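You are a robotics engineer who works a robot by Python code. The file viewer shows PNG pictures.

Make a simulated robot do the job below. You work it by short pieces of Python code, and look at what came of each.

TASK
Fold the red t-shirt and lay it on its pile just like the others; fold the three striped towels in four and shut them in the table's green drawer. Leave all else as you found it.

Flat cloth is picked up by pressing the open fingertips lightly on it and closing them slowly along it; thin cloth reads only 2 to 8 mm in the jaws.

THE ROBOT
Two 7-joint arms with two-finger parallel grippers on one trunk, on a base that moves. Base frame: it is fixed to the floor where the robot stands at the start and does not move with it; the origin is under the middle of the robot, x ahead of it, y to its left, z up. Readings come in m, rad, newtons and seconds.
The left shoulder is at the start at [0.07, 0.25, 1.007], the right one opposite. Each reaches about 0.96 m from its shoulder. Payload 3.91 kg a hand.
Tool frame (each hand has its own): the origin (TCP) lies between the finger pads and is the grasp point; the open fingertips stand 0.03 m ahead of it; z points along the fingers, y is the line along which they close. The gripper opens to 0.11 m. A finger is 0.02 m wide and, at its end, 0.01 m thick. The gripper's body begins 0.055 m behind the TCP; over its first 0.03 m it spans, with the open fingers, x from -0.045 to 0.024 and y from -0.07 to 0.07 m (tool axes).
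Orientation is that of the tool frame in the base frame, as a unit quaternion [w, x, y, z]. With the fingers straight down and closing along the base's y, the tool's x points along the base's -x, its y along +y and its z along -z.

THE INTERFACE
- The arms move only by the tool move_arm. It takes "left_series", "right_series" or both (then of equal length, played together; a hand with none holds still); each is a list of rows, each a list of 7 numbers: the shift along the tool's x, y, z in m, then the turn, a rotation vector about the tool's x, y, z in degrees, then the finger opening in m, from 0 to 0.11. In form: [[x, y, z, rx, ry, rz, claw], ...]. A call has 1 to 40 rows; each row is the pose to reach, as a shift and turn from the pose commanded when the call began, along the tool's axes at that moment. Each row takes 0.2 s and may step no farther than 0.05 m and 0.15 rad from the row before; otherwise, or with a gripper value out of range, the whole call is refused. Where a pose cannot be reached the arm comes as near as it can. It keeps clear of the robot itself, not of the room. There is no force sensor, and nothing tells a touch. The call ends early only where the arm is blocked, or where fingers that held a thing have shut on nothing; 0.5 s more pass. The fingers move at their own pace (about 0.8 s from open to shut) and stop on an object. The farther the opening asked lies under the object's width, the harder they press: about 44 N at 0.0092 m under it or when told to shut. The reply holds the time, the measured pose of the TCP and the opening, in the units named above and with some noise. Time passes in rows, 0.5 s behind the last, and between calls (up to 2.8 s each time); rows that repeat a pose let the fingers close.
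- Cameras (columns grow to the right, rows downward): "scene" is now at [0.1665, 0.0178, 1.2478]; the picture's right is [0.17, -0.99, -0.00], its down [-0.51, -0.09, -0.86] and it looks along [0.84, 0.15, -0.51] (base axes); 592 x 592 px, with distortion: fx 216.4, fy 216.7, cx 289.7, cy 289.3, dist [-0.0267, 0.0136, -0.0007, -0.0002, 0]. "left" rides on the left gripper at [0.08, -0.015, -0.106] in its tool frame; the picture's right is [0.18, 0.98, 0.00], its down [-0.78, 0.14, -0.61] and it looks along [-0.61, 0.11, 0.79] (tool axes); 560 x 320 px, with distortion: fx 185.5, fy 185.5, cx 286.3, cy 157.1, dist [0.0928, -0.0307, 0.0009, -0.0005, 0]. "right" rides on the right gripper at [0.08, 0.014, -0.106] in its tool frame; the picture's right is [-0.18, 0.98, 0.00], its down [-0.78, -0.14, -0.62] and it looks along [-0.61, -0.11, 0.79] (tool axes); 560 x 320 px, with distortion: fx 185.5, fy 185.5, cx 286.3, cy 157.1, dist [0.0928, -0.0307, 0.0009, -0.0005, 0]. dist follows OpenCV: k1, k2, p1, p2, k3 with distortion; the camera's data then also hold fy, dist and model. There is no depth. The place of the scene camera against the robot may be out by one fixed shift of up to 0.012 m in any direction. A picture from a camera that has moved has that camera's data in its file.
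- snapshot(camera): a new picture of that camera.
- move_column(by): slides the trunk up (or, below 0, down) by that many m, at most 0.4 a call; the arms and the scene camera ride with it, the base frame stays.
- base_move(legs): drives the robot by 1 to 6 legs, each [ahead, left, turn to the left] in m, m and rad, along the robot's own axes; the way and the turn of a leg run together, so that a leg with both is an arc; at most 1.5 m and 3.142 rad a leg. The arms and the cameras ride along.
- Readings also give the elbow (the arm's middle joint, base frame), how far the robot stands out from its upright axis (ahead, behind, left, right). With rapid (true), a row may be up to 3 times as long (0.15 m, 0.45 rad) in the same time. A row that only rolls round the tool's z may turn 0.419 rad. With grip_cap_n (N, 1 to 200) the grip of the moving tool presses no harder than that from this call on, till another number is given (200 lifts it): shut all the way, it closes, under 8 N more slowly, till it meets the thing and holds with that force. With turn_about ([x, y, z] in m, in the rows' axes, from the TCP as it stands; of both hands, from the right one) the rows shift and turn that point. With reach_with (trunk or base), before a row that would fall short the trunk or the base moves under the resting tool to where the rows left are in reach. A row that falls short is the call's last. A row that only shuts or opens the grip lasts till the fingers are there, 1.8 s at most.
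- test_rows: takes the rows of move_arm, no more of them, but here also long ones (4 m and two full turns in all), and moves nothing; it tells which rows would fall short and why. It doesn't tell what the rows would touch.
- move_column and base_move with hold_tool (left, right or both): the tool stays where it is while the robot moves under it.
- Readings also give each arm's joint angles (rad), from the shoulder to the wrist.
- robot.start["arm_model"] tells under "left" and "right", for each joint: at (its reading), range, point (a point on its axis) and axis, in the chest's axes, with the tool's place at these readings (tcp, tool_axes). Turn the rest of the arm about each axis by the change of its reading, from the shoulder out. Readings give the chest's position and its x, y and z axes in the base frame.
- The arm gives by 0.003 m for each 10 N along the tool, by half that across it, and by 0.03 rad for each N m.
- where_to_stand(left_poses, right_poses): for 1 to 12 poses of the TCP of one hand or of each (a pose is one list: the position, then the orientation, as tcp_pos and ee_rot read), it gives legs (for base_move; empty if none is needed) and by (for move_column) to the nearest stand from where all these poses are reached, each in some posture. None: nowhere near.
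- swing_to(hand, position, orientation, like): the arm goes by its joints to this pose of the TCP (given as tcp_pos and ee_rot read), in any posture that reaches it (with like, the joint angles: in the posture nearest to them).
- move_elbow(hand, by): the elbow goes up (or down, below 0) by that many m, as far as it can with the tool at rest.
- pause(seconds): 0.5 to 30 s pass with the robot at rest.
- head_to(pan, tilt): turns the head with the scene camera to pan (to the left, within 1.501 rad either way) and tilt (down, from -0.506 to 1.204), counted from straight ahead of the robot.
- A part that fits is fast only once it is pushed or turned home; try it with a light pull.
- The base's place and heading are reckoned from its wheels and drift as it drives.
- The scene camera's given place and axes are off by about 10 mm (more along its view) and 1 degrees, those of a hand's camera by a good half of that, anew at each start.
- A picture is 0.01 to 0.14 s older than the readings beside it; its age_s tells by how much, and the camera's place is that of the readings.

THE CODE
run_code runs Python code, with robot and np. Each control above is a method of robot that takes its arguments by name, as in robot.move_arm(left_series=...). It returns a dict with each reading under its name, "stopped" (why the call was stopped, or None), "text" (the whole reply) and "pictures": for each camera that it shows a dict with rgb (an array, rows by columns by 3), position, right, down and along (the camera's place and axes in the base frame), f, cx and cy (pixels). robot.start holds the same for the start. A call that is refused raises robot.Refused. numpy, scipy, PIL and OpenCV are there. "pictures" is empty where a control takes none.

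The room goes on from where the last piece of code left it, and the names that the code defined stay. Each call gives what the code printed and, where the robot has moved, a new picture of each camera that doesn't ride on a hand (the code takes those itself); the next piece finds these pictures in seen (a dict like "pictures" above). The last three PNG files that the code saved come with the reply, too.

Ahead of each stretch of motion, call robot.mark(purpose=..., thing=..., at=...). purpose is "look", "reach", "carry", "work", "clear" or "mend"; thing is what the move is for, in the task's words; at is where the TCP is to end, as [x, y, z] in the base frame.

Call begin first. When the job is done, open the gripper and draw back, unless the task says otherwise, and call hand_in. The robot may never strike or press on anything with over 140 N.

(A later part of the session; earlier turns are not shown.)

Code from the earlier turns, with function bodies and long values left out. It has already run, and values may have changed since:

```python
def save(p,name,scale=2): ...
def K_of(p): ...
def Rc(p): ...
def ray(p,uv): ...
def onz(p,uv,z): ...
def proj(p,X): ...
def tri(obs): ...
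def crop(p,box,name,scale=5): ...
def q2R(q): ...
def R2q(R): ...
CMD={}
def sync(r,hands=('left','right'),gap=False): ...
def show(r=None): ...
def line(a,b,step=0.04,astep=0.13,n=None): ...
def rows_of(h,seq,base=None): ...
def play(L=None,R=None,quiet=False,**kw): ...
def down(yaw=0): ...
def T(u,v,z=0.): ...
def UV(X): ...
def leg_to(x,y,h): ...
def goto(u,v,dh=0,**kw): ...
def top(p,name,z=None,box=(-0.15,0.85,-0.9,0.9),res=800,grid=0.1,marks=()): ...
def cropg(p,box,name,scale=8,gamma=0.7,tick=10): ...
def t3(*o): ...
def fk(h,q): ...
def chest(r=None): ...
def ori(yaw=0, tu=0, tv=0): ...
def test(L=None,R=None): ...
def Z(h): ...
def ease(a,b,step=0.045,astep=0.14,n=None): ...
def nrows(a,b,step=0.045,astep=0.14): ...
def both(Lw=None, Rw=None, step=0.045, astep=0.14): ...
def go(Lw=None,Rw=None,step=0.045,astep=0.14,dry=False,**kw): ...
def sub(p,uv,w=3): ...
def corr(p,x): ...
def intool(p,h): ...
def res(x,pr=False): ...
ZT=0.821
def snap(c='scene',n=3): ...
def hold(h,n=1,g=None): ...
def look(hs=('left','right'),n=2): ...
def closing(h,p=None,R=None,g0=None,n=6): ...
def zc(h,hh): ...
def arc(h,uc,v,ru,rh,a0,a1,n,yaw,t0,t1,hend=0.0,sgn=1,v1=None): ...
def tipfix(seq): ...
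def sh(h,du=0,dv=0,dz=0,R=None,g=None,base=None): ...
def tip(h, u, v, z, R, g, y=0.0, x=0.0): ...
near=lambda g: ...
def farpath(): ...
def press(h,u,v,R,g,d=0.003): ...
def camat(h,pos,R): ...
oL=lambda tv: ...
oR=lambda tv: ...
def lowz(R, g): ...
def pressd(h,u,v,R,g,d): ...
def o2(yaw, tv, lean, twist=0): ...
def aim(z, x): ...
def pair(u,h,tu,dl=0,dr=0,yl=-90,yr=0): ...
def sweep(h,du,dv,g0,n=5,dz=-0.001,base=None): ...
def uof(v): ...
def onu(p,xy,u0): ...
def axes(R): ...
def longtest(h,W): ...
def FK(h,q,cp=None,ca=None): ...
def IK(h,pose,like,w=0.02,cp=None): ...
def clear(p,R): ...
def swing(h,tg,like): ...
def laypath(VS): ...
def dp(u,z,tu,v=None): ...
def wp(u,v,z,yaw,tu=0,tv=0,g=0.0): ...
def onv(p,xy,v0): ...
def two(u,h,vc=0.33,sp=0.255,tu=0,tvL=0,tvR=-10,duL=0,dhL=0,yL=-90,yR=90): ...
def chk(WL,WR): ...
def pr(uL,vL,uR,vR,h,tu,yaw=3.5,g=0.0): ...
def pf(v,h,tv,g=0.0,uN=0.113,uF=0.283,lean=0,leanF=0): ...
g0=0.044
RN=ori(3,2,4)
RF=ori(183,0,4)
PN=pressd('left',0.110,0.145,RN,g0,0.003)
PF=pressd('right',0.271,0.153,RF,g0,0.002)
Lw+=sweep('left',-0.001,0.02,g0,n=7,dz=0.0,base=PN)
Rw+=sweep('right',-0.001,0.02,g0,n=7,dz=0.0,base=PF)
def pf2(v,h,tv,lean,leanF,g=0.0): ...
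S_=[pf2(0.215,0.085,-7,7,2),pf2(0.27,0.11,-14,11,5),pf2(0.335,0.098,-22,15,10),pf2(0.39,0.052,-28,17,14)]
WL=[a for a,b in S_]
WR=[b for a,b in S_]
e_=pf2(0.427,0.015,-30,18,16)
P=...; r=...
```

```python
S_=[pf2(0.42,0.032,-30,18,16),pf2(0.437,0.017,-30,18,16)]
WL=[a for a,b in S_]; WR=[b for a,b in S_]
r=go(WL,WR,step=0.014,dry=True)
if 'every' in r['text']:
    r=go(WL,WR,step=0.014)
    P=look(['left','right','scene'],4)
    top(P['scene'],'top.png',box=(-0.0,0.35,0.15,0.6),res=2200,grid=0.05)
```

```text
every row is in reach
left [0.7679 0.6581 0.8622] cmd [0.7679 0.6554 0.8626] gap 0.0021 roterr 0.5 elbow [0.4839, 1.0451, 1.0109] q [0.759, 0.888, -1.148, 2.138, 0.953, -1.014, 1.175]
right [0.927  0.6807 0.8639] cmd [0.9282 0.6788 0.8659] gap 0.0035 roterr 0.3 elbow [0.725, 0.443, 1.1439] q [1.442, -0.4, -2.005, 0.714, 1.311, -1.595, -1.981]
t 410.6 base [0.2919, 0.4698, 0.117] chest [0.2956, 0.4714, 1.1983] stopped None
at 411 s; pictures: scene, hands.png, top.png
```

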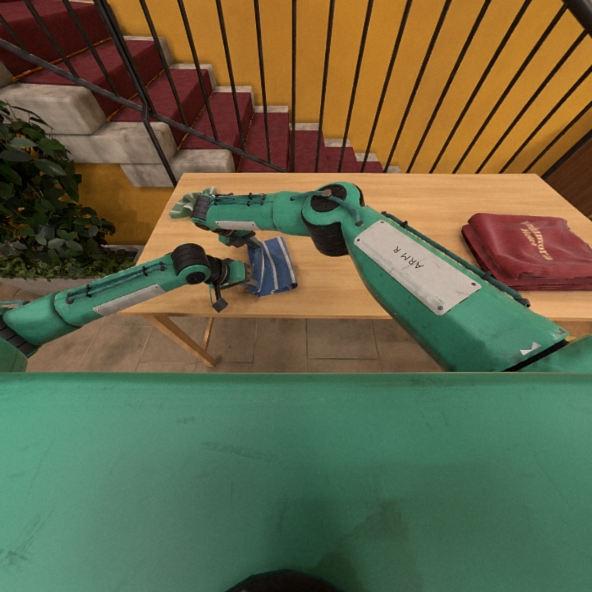

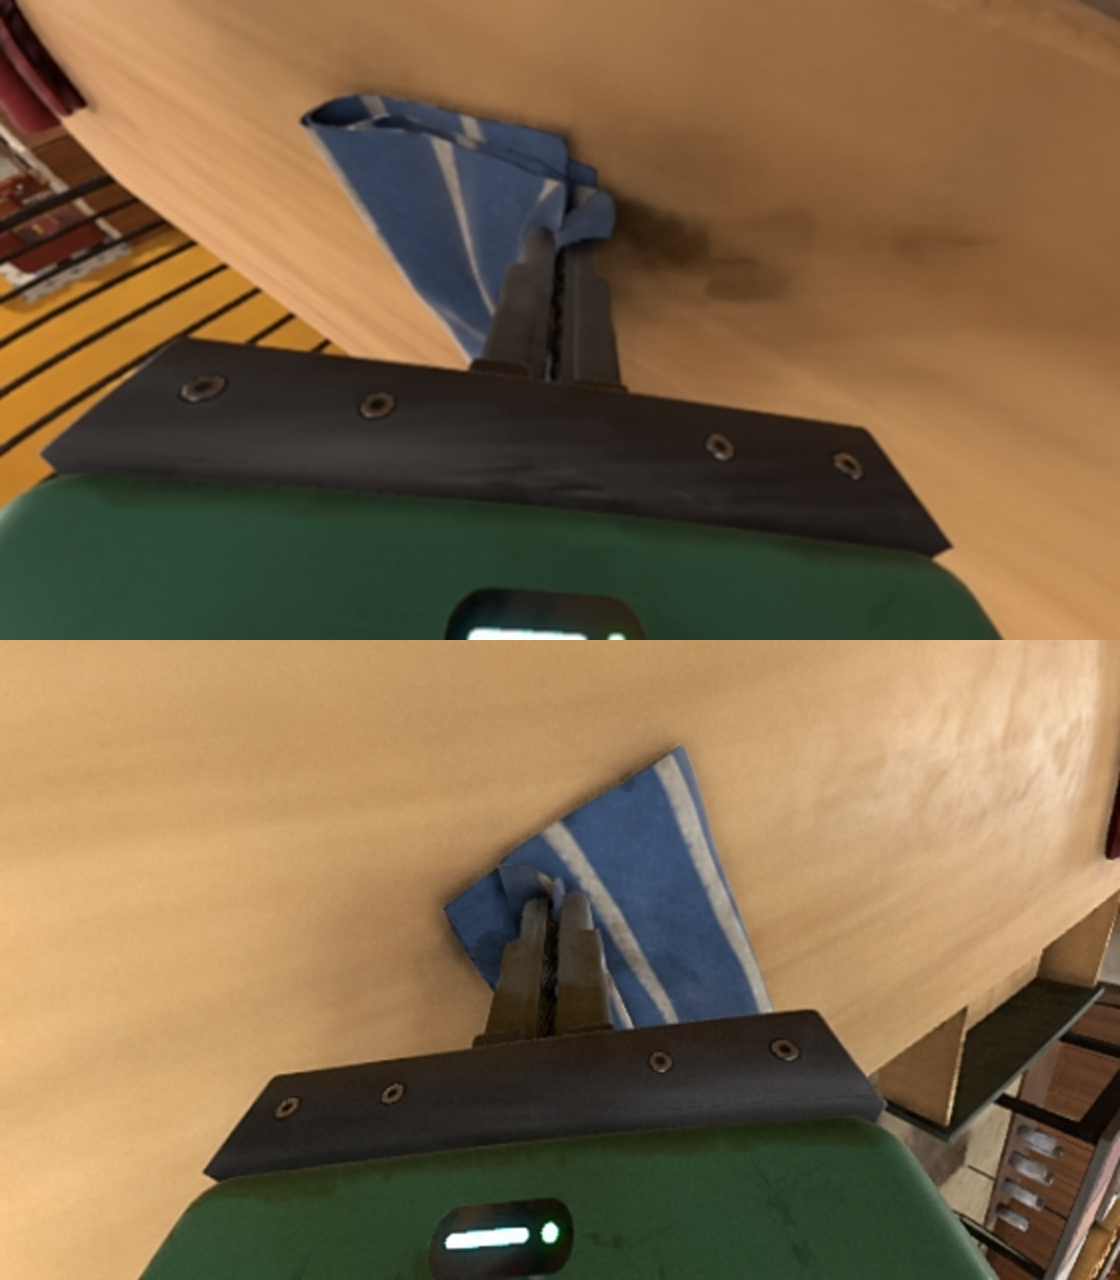

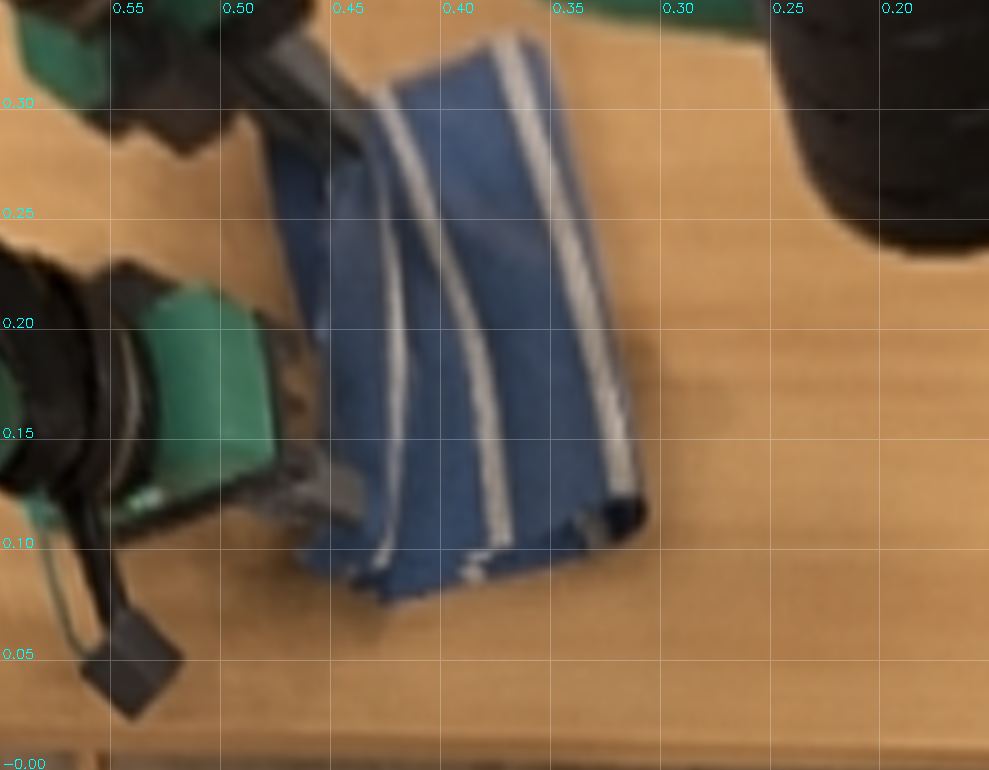

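```python
WL=[tip('left',0.112,0.420,ZT+0.028,ori(8,18,-30),0),tip('left',0.113,0.416,ZT+0.016,ori(12,18,-30),0)]
WR=[tip('right',0.270,0.434,ZT+0.025,ori(187,16,-30),0),tip('right',0.272,0.436,ZT+0.017,ori(190,16,-30),0)]
r=go(WL,WR,step=0.011,dry=True)
if 'every' in r['text']:
    r=go(WL,WR,step=0.011)
    P=look(['left','right','scene'],4)
    top(P['scene'],'top.png',box=(-0.0,0.35,0.15,0.6),res=2200,grid=0.05)
```

```text
every row is in reach
left [0.778  0.6376 0.861 ] cmd [0.7775 0.6354 0.8616] gap 0.002 roterr 0.3 elbow [0.498, 1.026, 0.9929] q [0.744, 0.815, -1.119, 2.108, 0.932, -1.063, 1.361]
right [0.9336 0.6767 0.864 ] cmd [0.9337 0.6754 0.8659] gap 0.0035 roterr 0.2 elbow [0.7259, 0.4411, 1.144] q [1.442, -0.396, -2.007, 0.703, 1.311, -1.588, -2.152]
t 411.9 base [0.2919, 0.4699, 0.117] chest [0.296, 0.471, 1.1983] stopped None
at 412 s; pictures: scene, hands.png, top.png
```

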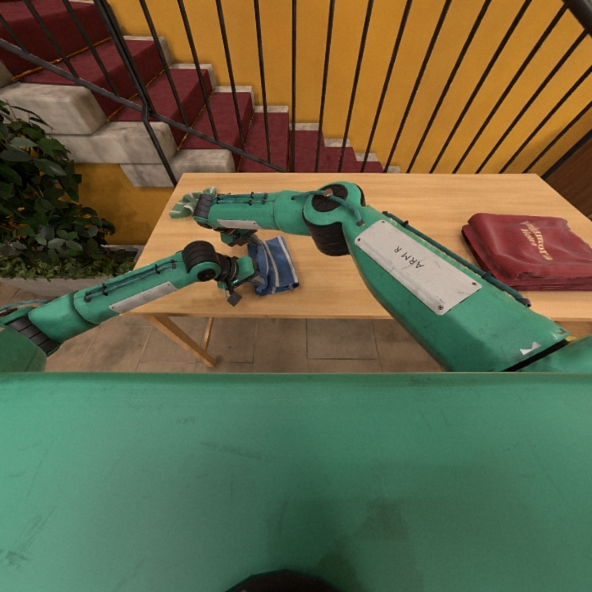

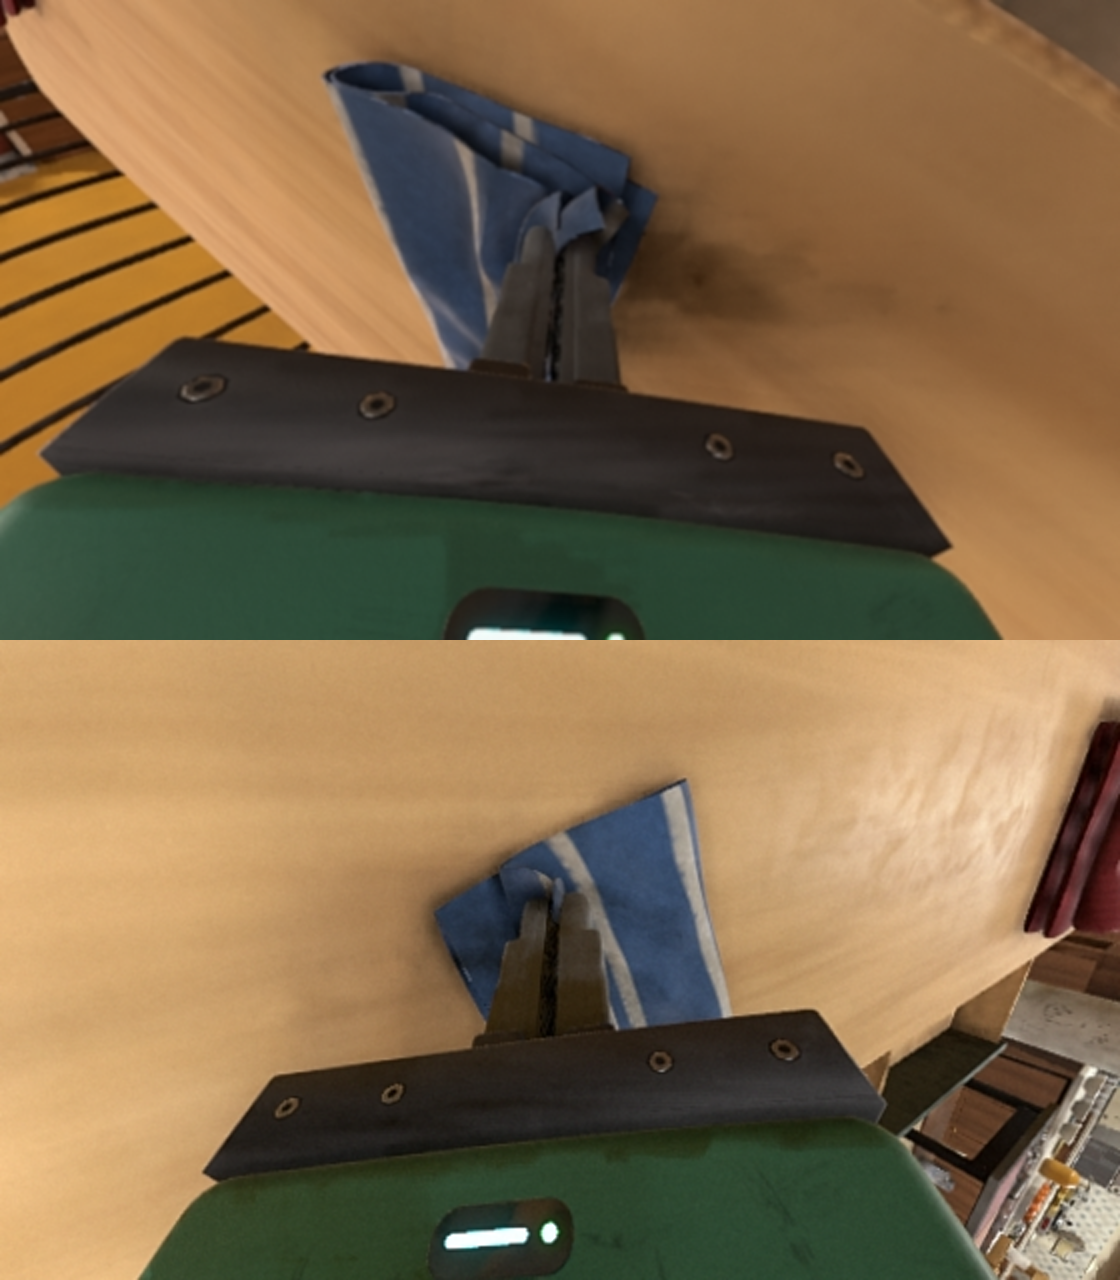

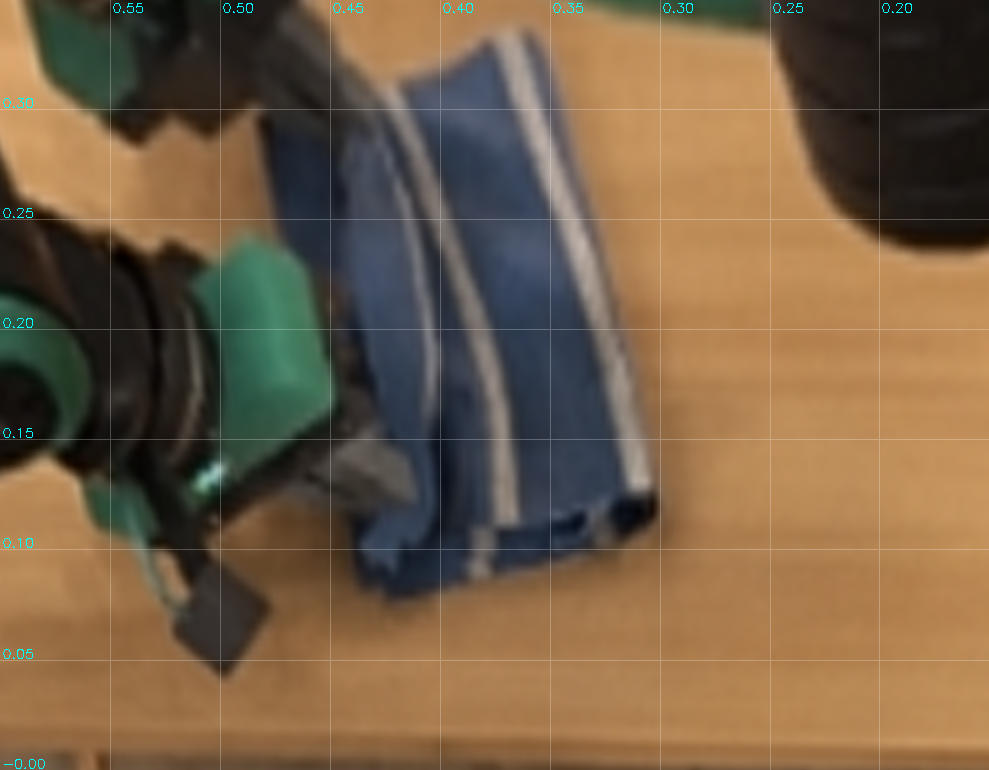

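```python
W={}
for h in ('left','right'):
    p,R,g=CMD[h]; zv=R.apply([0,0,1]); yv=R.apply([0,1,0]); yv=yv if yv[2]>0 else -yv
    W[h]=[(p+0.007*yv,R,0.028)]
    W[h].append((p+0.007*yv-0.05*zv,R,0.03) if h=='left' else (p+(T(-0.022,0.008,0.047)-T(0,0,0)),R,0.03))
W['left']+=[tip('left',0.16,0.56,ZT+0.14,ori(5,12,-12),0.04),tip('left',0.41,0.67,ZT+0.19,ori(0,12,0),0.05)]
W['right']+=[tip('right',0.25,0.42,ZT+0.10,ori(150,8,-10),0.04),tip('right',0.285,0.41,ZT+0.085,ori(103,2,0),0.05)]
st=[0.003,0.022,0.045,0.045]
r=go(W['left'],W['right'],step=st,dry=True)
if 'every' in r['text']:
    robot.mark(purpose='clear',thing='blue striped towel',at=[float(x) for x in W['right'][-1][0]])
    r=go(W['left'],W['right'],step=st)
    P=look(['left','right','scene'],5)
    top(P['right'],'top.png',z=ZT+0.008,box=(0.03,0.38,0.25,0.58),res=2800,grid=0.05)
```

```text
every row is in reach
left [1.0441 0.9121 1.0398] cmd [1.0447 0.9104 1.0403] gap 0.0503 roterr 0.1 elbow [0.642, 0.9729, 1.155] q [1.419, 0.597, -1.143, 1.019, 1.201, -1.588, 0.36]
right [0.9595 0.6373 0.9368] cmd [0.9585 0.6374 0.939 ] gap 0.0503 roterr 0.3 elbow [0.7829, 0.304, 1.163] q [1.484, -0.021, -1.62, 1.016, 1.487, -1.464, -0.763]
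t 416.8 base [0.2919, 0.4698, 0.117] chest [0.2975, 0.4708, 1.1988] stopped None
at 417 s; pictures: scene, hands.png, top.png
```

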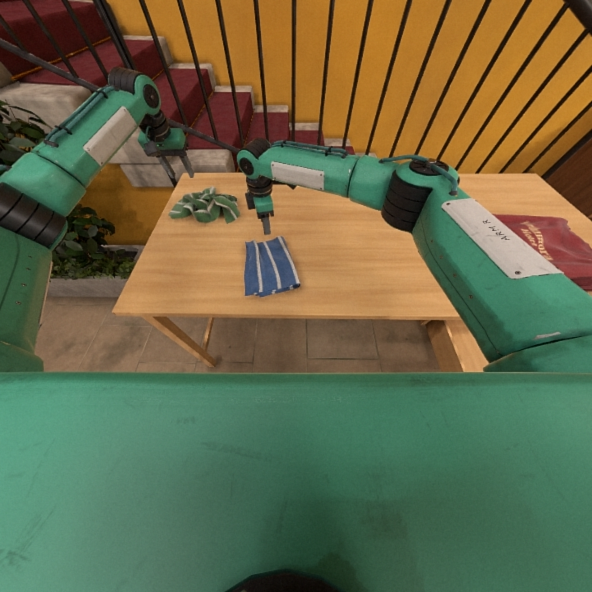

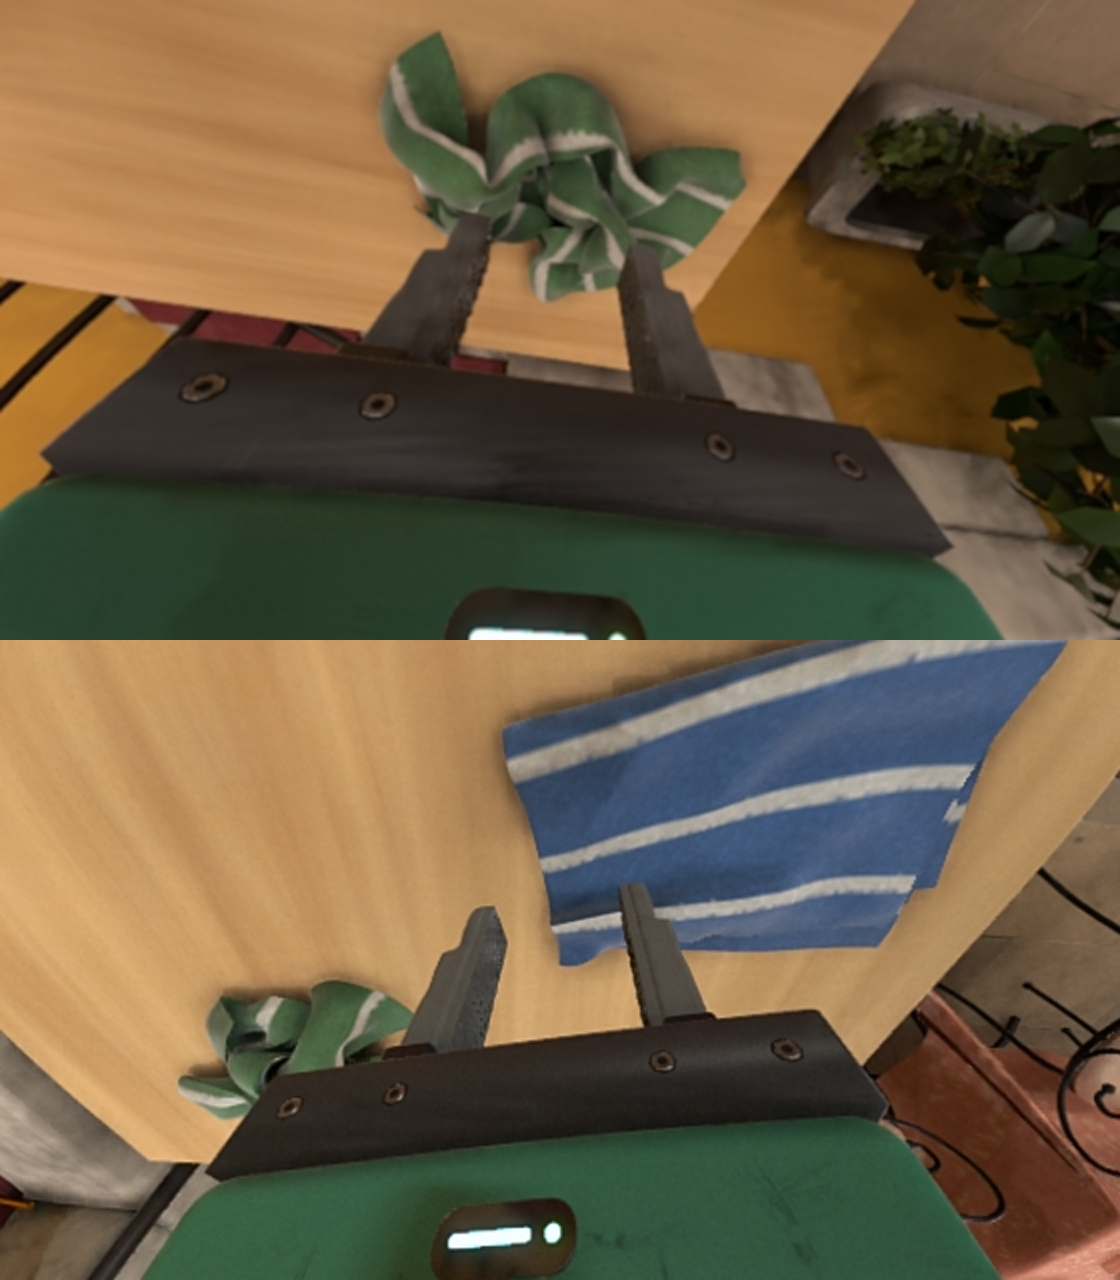

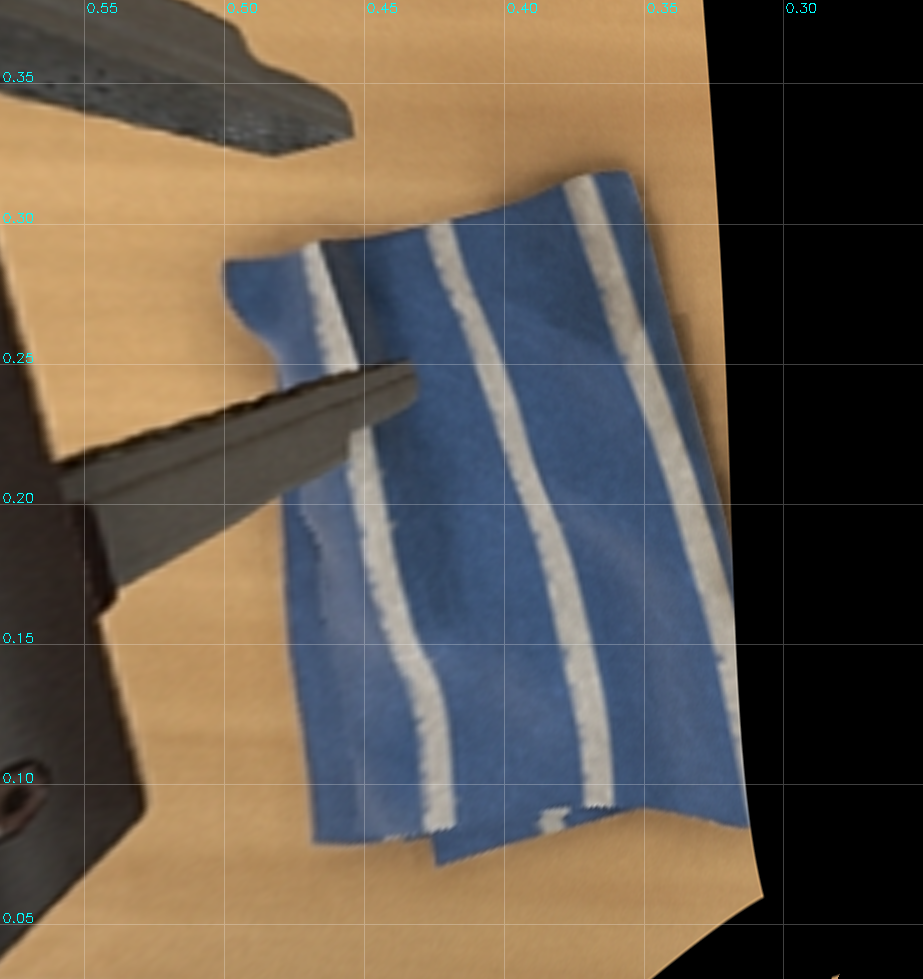

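```python
GL0=P['left']; GR0=P['right']; GS0=P['scene']
g0=0.052; nrm=np.array([0.975,0.22])
RP=ori(103,-2.5*nrm[0],-2.5*nrm[1])
c=np.array([0.300,0.421])-0.011*nrm
PG=pressd('right',c[0],c[1],RP,g0,0.001)
_,Rw=both(None,[sh('right',dz=0.03,base=PG),sh('right',dz=0.01,base=PG),PG],step=[0.03,0.012,0.005])
Rw+=sweep('right',-0.0235*nrm[0],-0.0235*nrm[1],g0,n=7,dz=0.0,base=PG)
r=test(None,Rw)
if 'every' in r['text']:
    robot.mark(purpose='reach',thing='blue striped towel',at=[float(x) for x in PG[0]])
    r=play(None,Rw)
    if r['right_finger_gap']>0.002:
        robot.mark(purpose='carry',thing='blue striped towel',at=[float(x) for x in T(-0.085,-0.45,0.745)])
        r=go(None,[wp(0.258,0.411,ZT+0.04,103),wp(0.24,0.405,ZT+0.10,102)],step=[0.02,0.03])
    P=look(['right','scene'],3)
    cropg(P['scene'],(220,190,330,310),'c.png',8,0.8)
```

```text
every row is in reach
left [1.0437 0.9122 1.0398] cmd [1.0447 0.9104 1.0403] gap 0.0503 roterr 0.1 elbow [0.643, 0.973, 1.156] q [1.417, 0.595, -1.143, 1.016, 1.199, -1.587, 0.358]
right [0.9445 0.6395 0.8566] cmd [0.9418 0.6391 0.8535] gap 0.0049 roterr 0.6 elbow [0.7731, 0.3199, 1.1221] q [1.381, -0.063, -1.681, 0.925, 1.499, -1.398, -0.799]
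t 419.8 base [0.2919, 0.4699, 0.117] chest [0.2962, 0.4711, 1.1995] stopped None
left [1.0443 0.9121 1.0399] cmd [1.0447 0.9104 1.0403] gap 0.0503 roterr 0.1 elbow [0.643, 0.973, 1.156] q [1.419, 0.595, -1.143, 1.016, 1.201, -1.588, 0.358]
right [0.9161 0.6267 0.9515] cmd [0.9155 0.6269 0.954 ] gap 0.0023 roterr 0.2 elbow [0.7881, 0.277, 1.174] q [1.511, 0.049, -1.628, 1.211, 1.532, -1.491, -0.62]
t 421.4 base [0.2919, 0.4698, 0.117] chest [0.2973, 0.4709, 1.1992] stopped None
at 422 s; pictures: scene, hands.png, c.png
```

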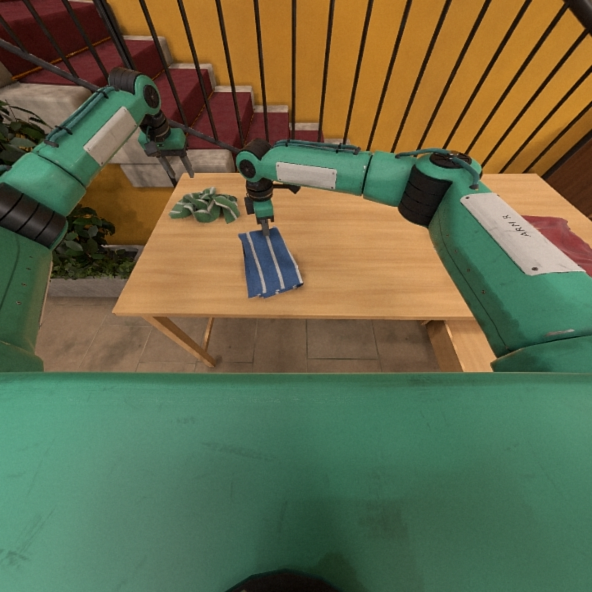

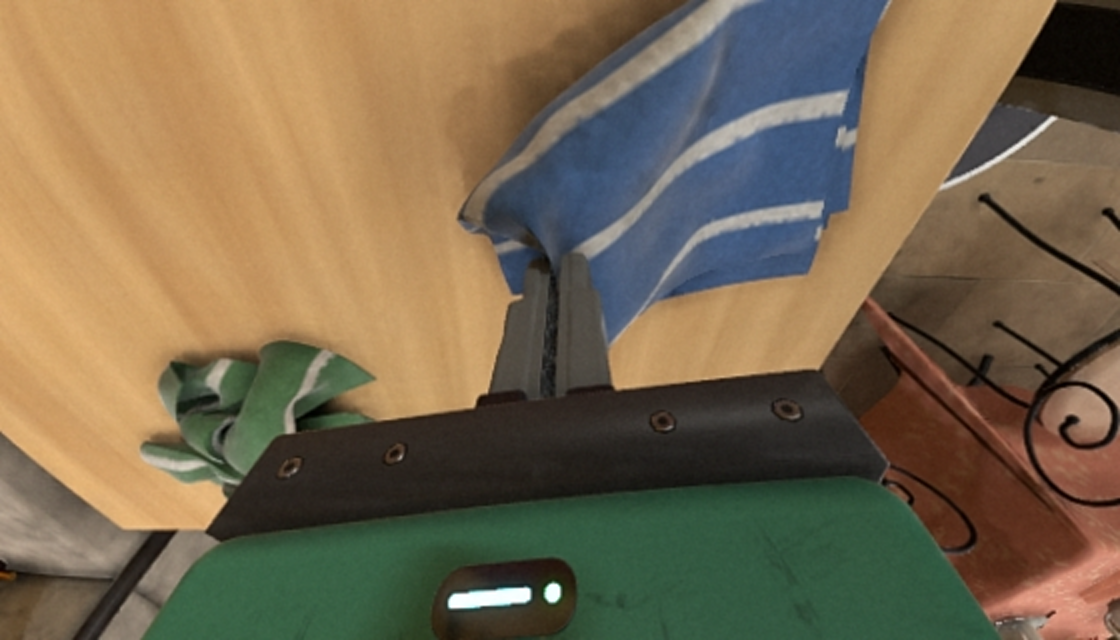

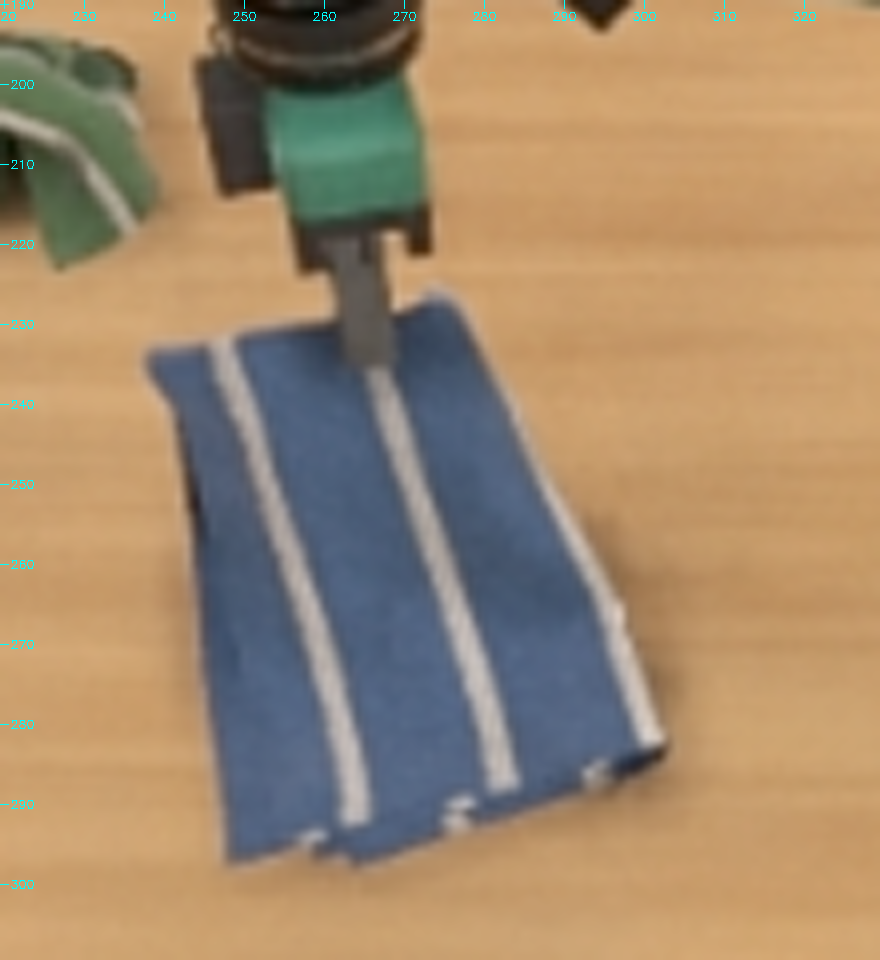

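```python
g0=0.072
W=[wp(0.258,0.411,ZT+0.04,103),wp(0.268,0.413,ZT+0.012,103),wp(0.283,0.416,ZT+0.014,103,0,0,0.045),wp(0.278,0.416,ZT+0.05,103,0,0,g0)]
robot.mark(purpose='mend',thing='blue striped towel',at=[float(x) for x in W[-1][0]])
r=go(None,W,step=[0.025,0.012,0.005,0.015])
P=look(['right','scene'],4)
top(P['right'],'top.png',z=ZT+0.008,box=(0.03,0.38,0.25,0.58),res=2800,grid=0.05)
```

```text
left [1.0444 0.912  1.0398] cmd [1.0447 0.9104 1.0403] gap 0.0503 roterr 0.1 elbow [0.643, 0.973, 1.156] q [1.417, 0.595, -1.143, 1.018, 1.201, -1.588, 0.36]
right [0.9517 0.6427 0.9022] cmd [0.9518 0.6426 0.904 ] gap 0.0719 roterr 0.2 elbow [0.778, 0.3138, 1.1461] q [1.438, -0.047, -1.646, 0.976, 1.494, -1.438, -0.773]
t 425.6 base [0.2919, 0.4698, 0.117] chest [0.2974, 0.4712, 1.1992] stopped None
at 426 s; pictures: scene, hands.png, top.png
```

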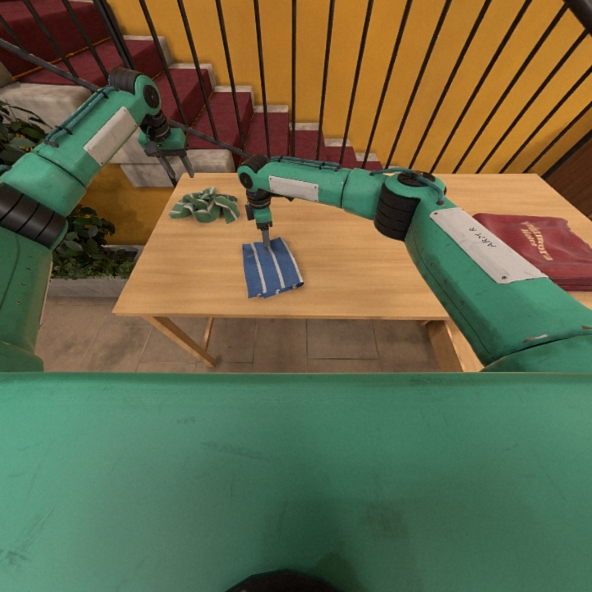

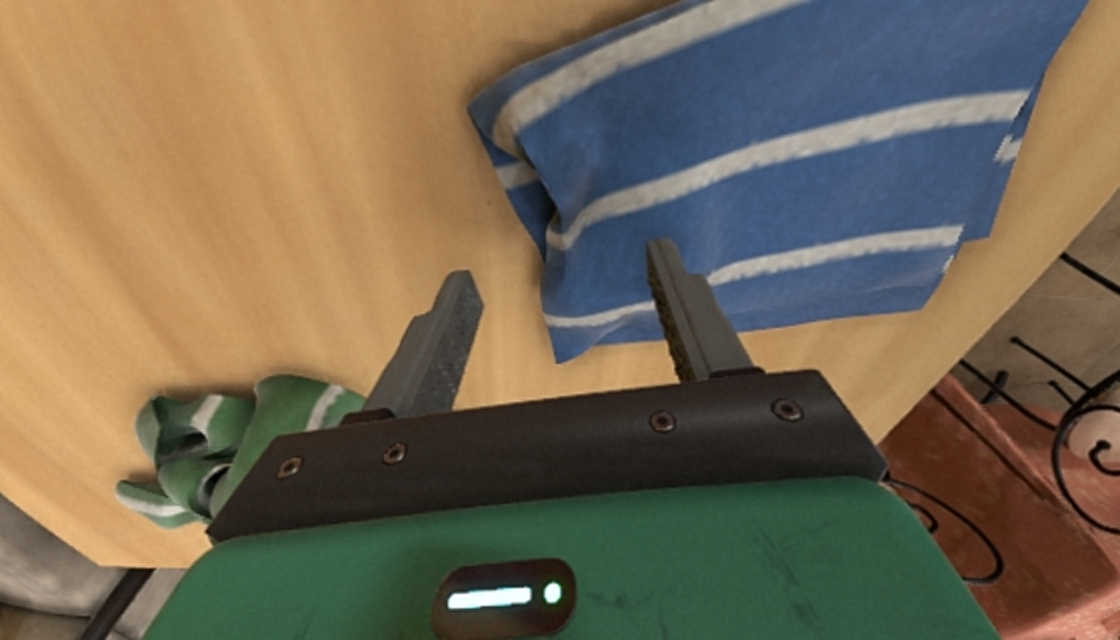

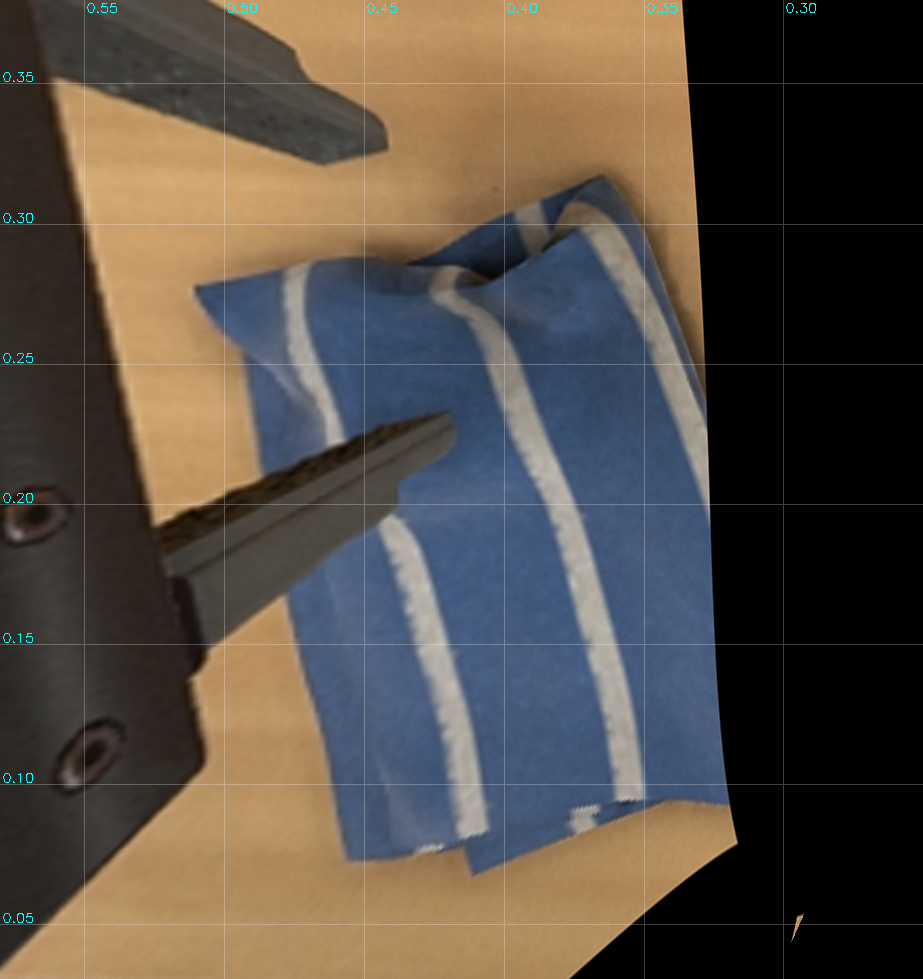

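```python
nrm=np.array([0.956,0.292])
RP=ori(107,-2*nrm[0],-2*nrm[1])
c=np.array([0.292,0.421])-0.024*nrm
PG=pressd('right',c[0],c[1],RP,g0,0.002)
_,Rw=both(None,[sh('right',dz=0.012,base=PG),PG],step=[0.016,0.005])
Rw+=sweep('right',-0.032*nrm[0],-0.032*nrm[1],g0,n=9,dz=0.0,base=PG)
r=test(None,Rw)
if 'every' in r['text']:
    robot.mark(purpose='reach',thing='blue striped towel',at=[float(x) for x in PG[0]])
    r=play(None,Rw)
    if r['right_finger_gap']>0.002:
        robot.mark(purpose='carry',thing='blue striped towel',at=[float(x) for x in T(-0.085,-0.45,0.745)])
        r=go(None,[wp(0.232,0.403,ZT+0.035,106),wp(0.22,0.398,ZT+0.085,105)],step=[0.018,0.025])
    P=look(['right','scene'],3)
    cropg(P['scene'],(220,190,330,310),'c.png',8,0.8)
```

```text
every row is in reach
left [1.044  0.912  1.0401] cmd [1.0447 0.9104 1.0403] gap 0.0503 roterr 0.1 elbow [0.643, 0.973, 1.156] q [1.419, 0.595, -1.143, 1.014, 1.201, -1.587, 0.358]
right [0.9168 0.6284 0.8566] cmd [0.915  0.6268 0.8526] gap 0.0085 roterr 0.4 elbow [0.779, 0.293, 1.122] q [1.382, 0.005, -1.689, 1.096, 1.473, -1.398, -0.766]
t 429.1 base [0.2919, 0.4698, 0.117] chest [0.2964, 0.4707, 1.1992] stopped None
left [1.0443 0.9121 1.04  ] cmd [1.0447 0.9104 1.0403] gap 0.0503 roterr 0.1 elbow [0.643, 0.9729, 1.1551] q [1.419, 0.595, -1.143, 1.016, 1.201, -1.588, 0.358]
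right [0.8964 0.617  0.9376] cmd [0.8965 0.6175 0.939 ] gap 0.0035 roterr 0.2 elbow [0.7892, 0.2609, 1.168] q [1.499, 0.087, -1.646, 1.309, 1.513, -1.471, -0.611]
t 430.8 base [0.2919, 0.4698, 0.117] chest [0.2974, 0.4707, 1.1981] stopped None
at 431 s; pictures: scene, hands.png, c.png
```

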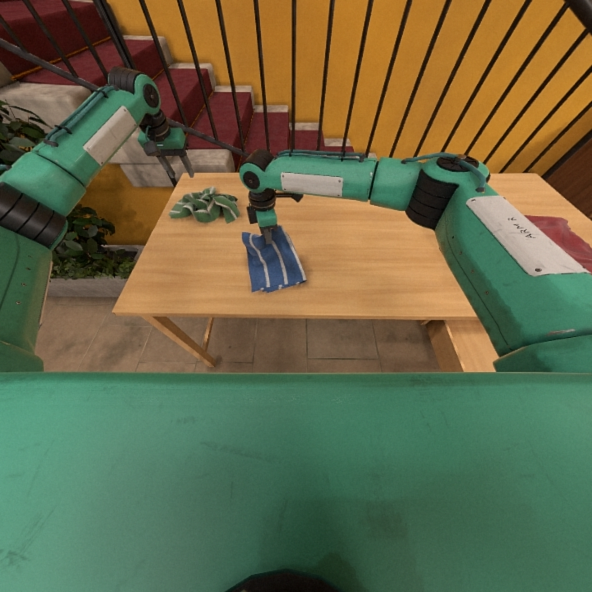

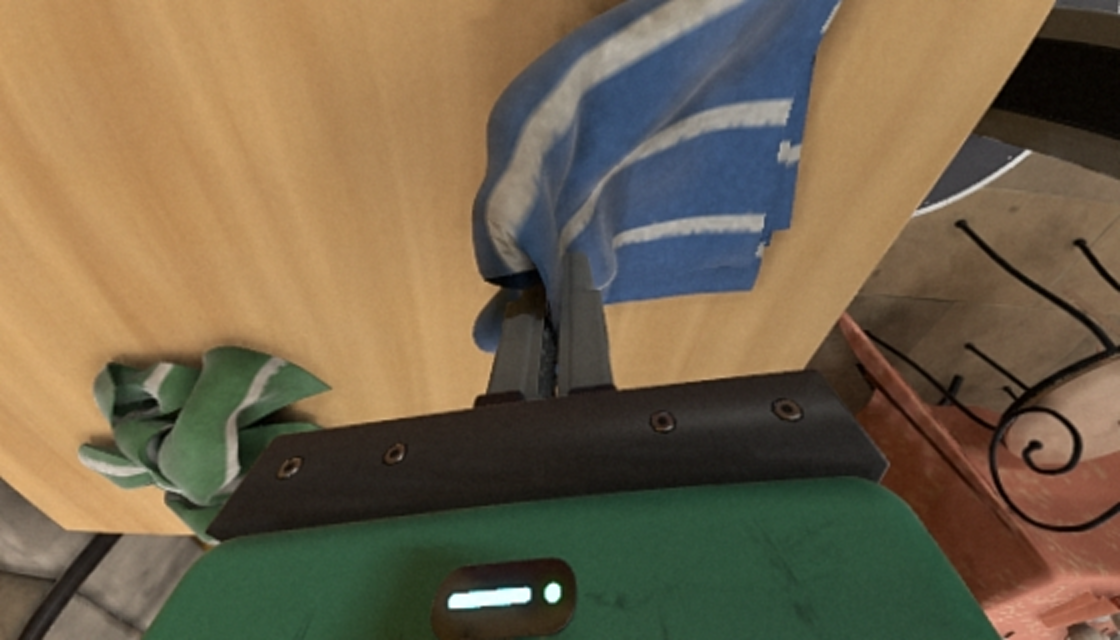

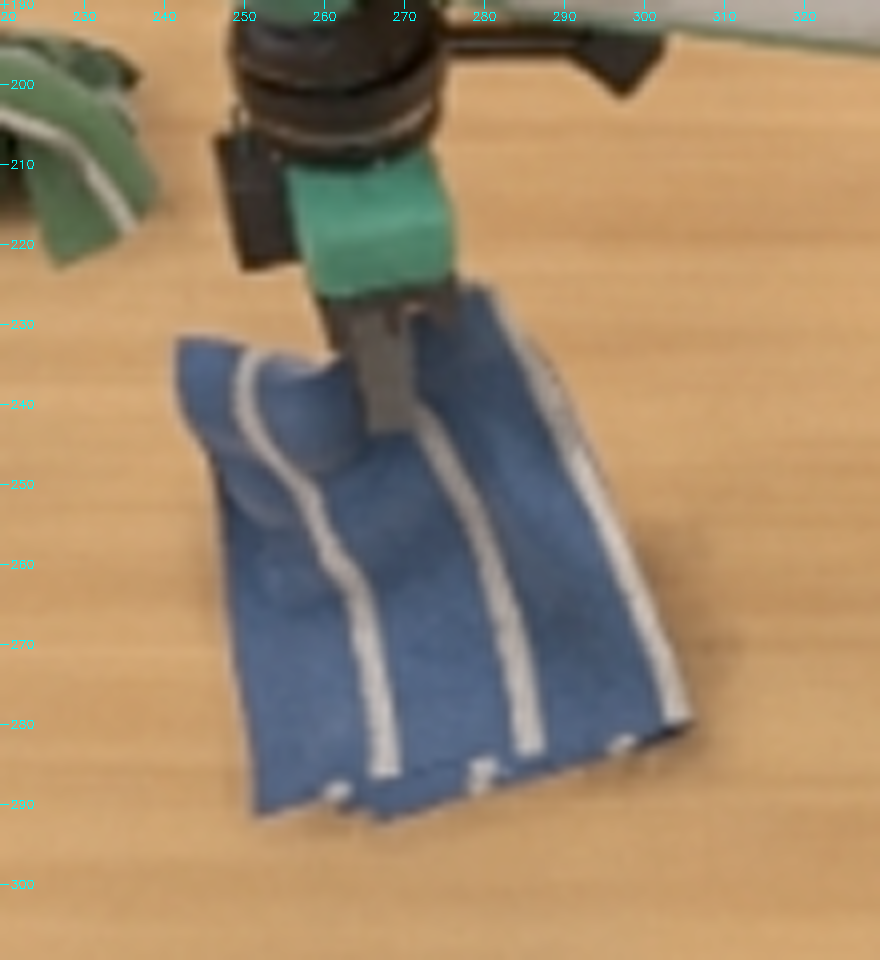

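```python
W=[wp(0.195,0.39,ZT+0.15,103),wp(0.17,0.35,ZT+0.215,92),wp(0.12,0.22,ZT+0.235,62),wp(0.07,0.10,ZT+0.235,35)]
r=go(None,W,step=[0.03,0.03,0.035,0.025],dry=True)
if 'every' in r['text']:
    r=go(None,W,step=[0.03,0.03,0.035,0.025])
    P=look(['right','scene'],1)
    q=proj(P['scene'],CMD['right'][0]).ravel()
    cropg(P['scene'],(int(q[0])-90,int(q[1])-20,int(q[0])+50,int(q[1])+120),'c.png',7,0.8)
```

```text
every row is in reach
left [1.0451 0.9112 1.0397] cmd [1.0447 0.9104 1.0403] gap 0.0503 roterr 0.1 elbow [0.643, 0.9729, 1.1551] q [1.417, 0.593, -1.141, 1.011, 1.199, -1.587, 0.354]
right [0.7857 0.3026 1.0872] cmd [0.7852 0.303  1.089 ] gap 0.0035 roterr 0.4 elbow [0.674, -0.051, 1.2401] q [1.728, 0.942, -1.52, 2.147, 1.74, -1.667, 0.593]
t 435.2 base [0.2919, 0.4698, 0.117] chest [0.2969, 0.4695, 1.1988] stopped None
at 436 s; pictures: scene, hands.png, c.png
```

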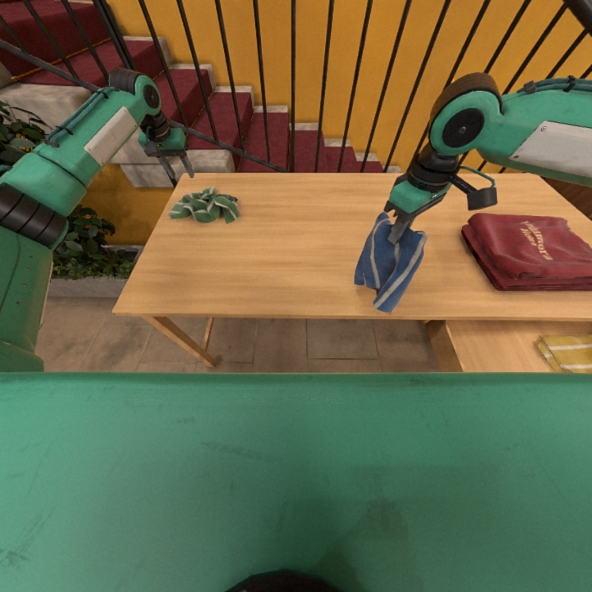

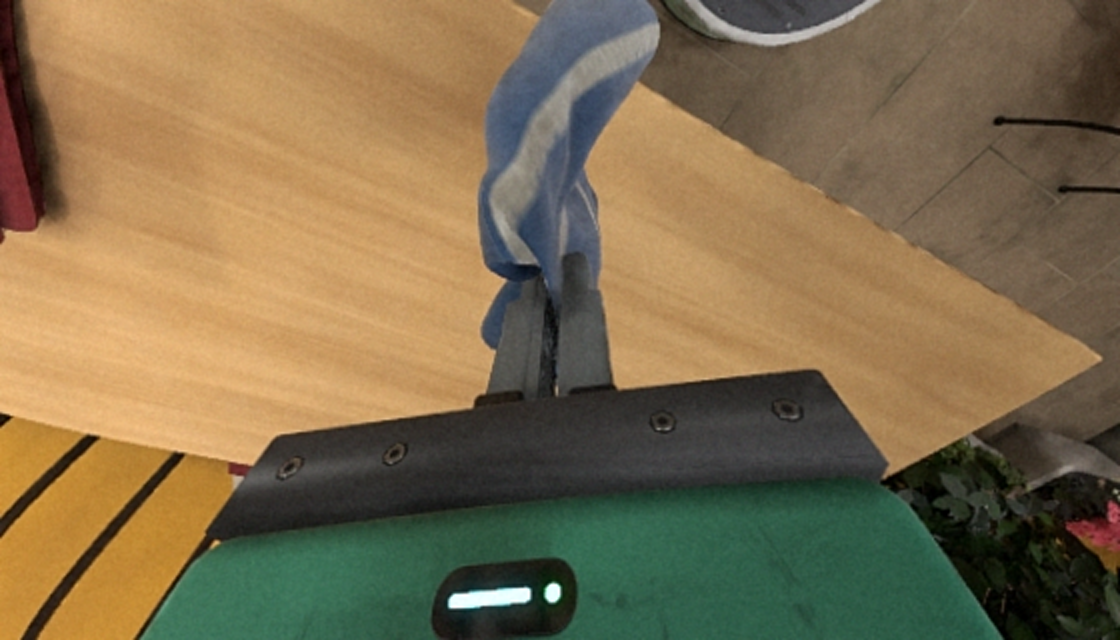

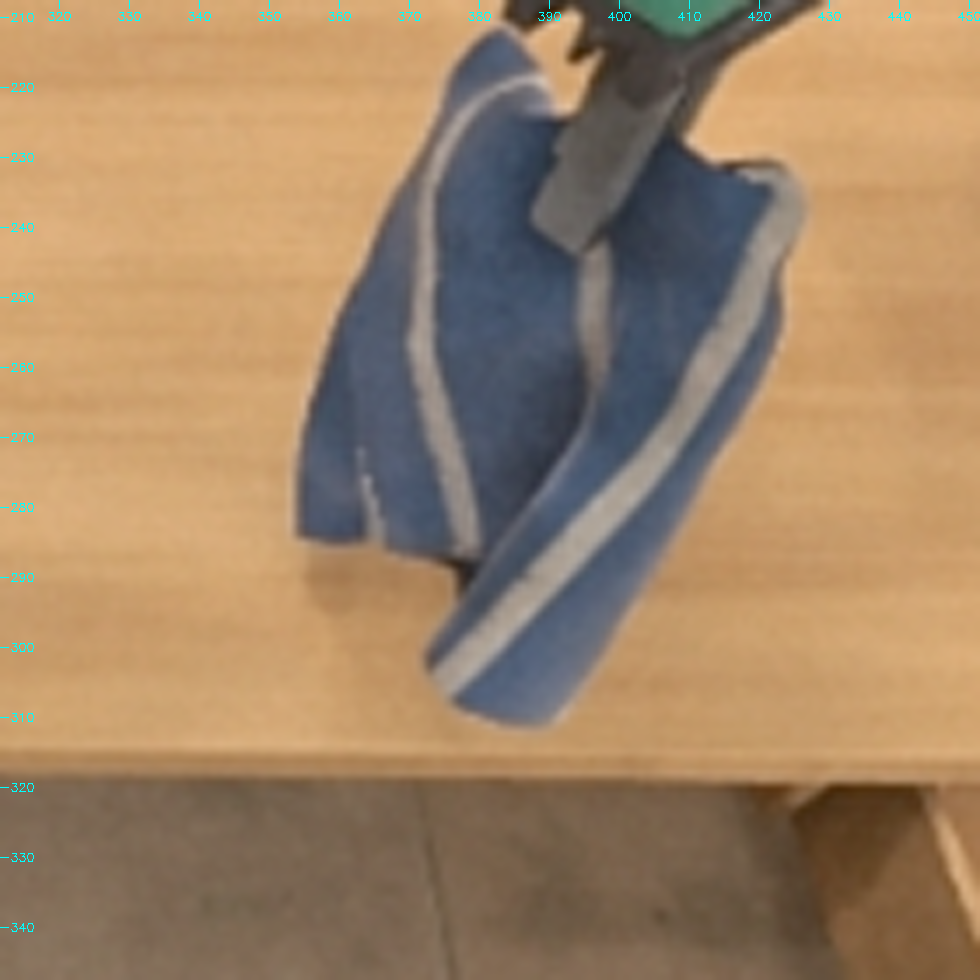

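```python
P=look(['right','scene'],4); S=P['scene']
cropg(S,(340,200,592,380),'c.png',5,0.8)
print('wall top',[UV(onz(S,xy,0.775).ravel()).round(3) for xy in [(443,322),(463,372)]])
print('yellow',[UV(onz(S,xy,0.70).ravel()).round(3) for xy in [(535,342),(553,370),(541,336)]])
print('edge',[UV(onz(S,xy,ZT).ravel()).round(3) for xy in [(450,318),(580,319)]])
g=UV(CMD['right'][0])-[0,0,0.033]; print(g)
# hanging plane through the grip
n_=CMD['right'][1].apply([0,1,0]); o=np.array(S['position'])
for xy in [(355,284),(378,287),(375,305),(388,311),(383,212),(424,232)]:
    d=onz(S,xy,0.5).ravel()-o; t_=((CMD['right'][0]-o)@n_)/(d@n_); print(xy,(UV(o+t_*d)-g).round(3))
```

```text
wall top [array([ 0.003, -0.145,  0.775]), array([-0.144, -0.143,  0.775])]
yellow [array([-0.039, -0.476,  0.7  ]), array([-0.126, -0.474,  0.7  ]), array([-0.019, -0.509,  0.7  ])]
edge [array([-0.005, -0.135,  0.821]), array([-0.012, -0.5  ,  0.821])]
[0.07  0.1   1.056]
(355, 284) [ 0.037  0.026 -0.22 ]
(378, 287) [-0.016 -0.011 -0.156]
(375, 305) [-0.033 -0.023 -0.228]
(388, 311) [-0.064 -0.045 -0.205]
(383, 212) [0.044 0.031 0.04 ]
(424, 232) [-0.032 -0.022  0.054]
at 437 s; pictures: hands.png, c.png
```

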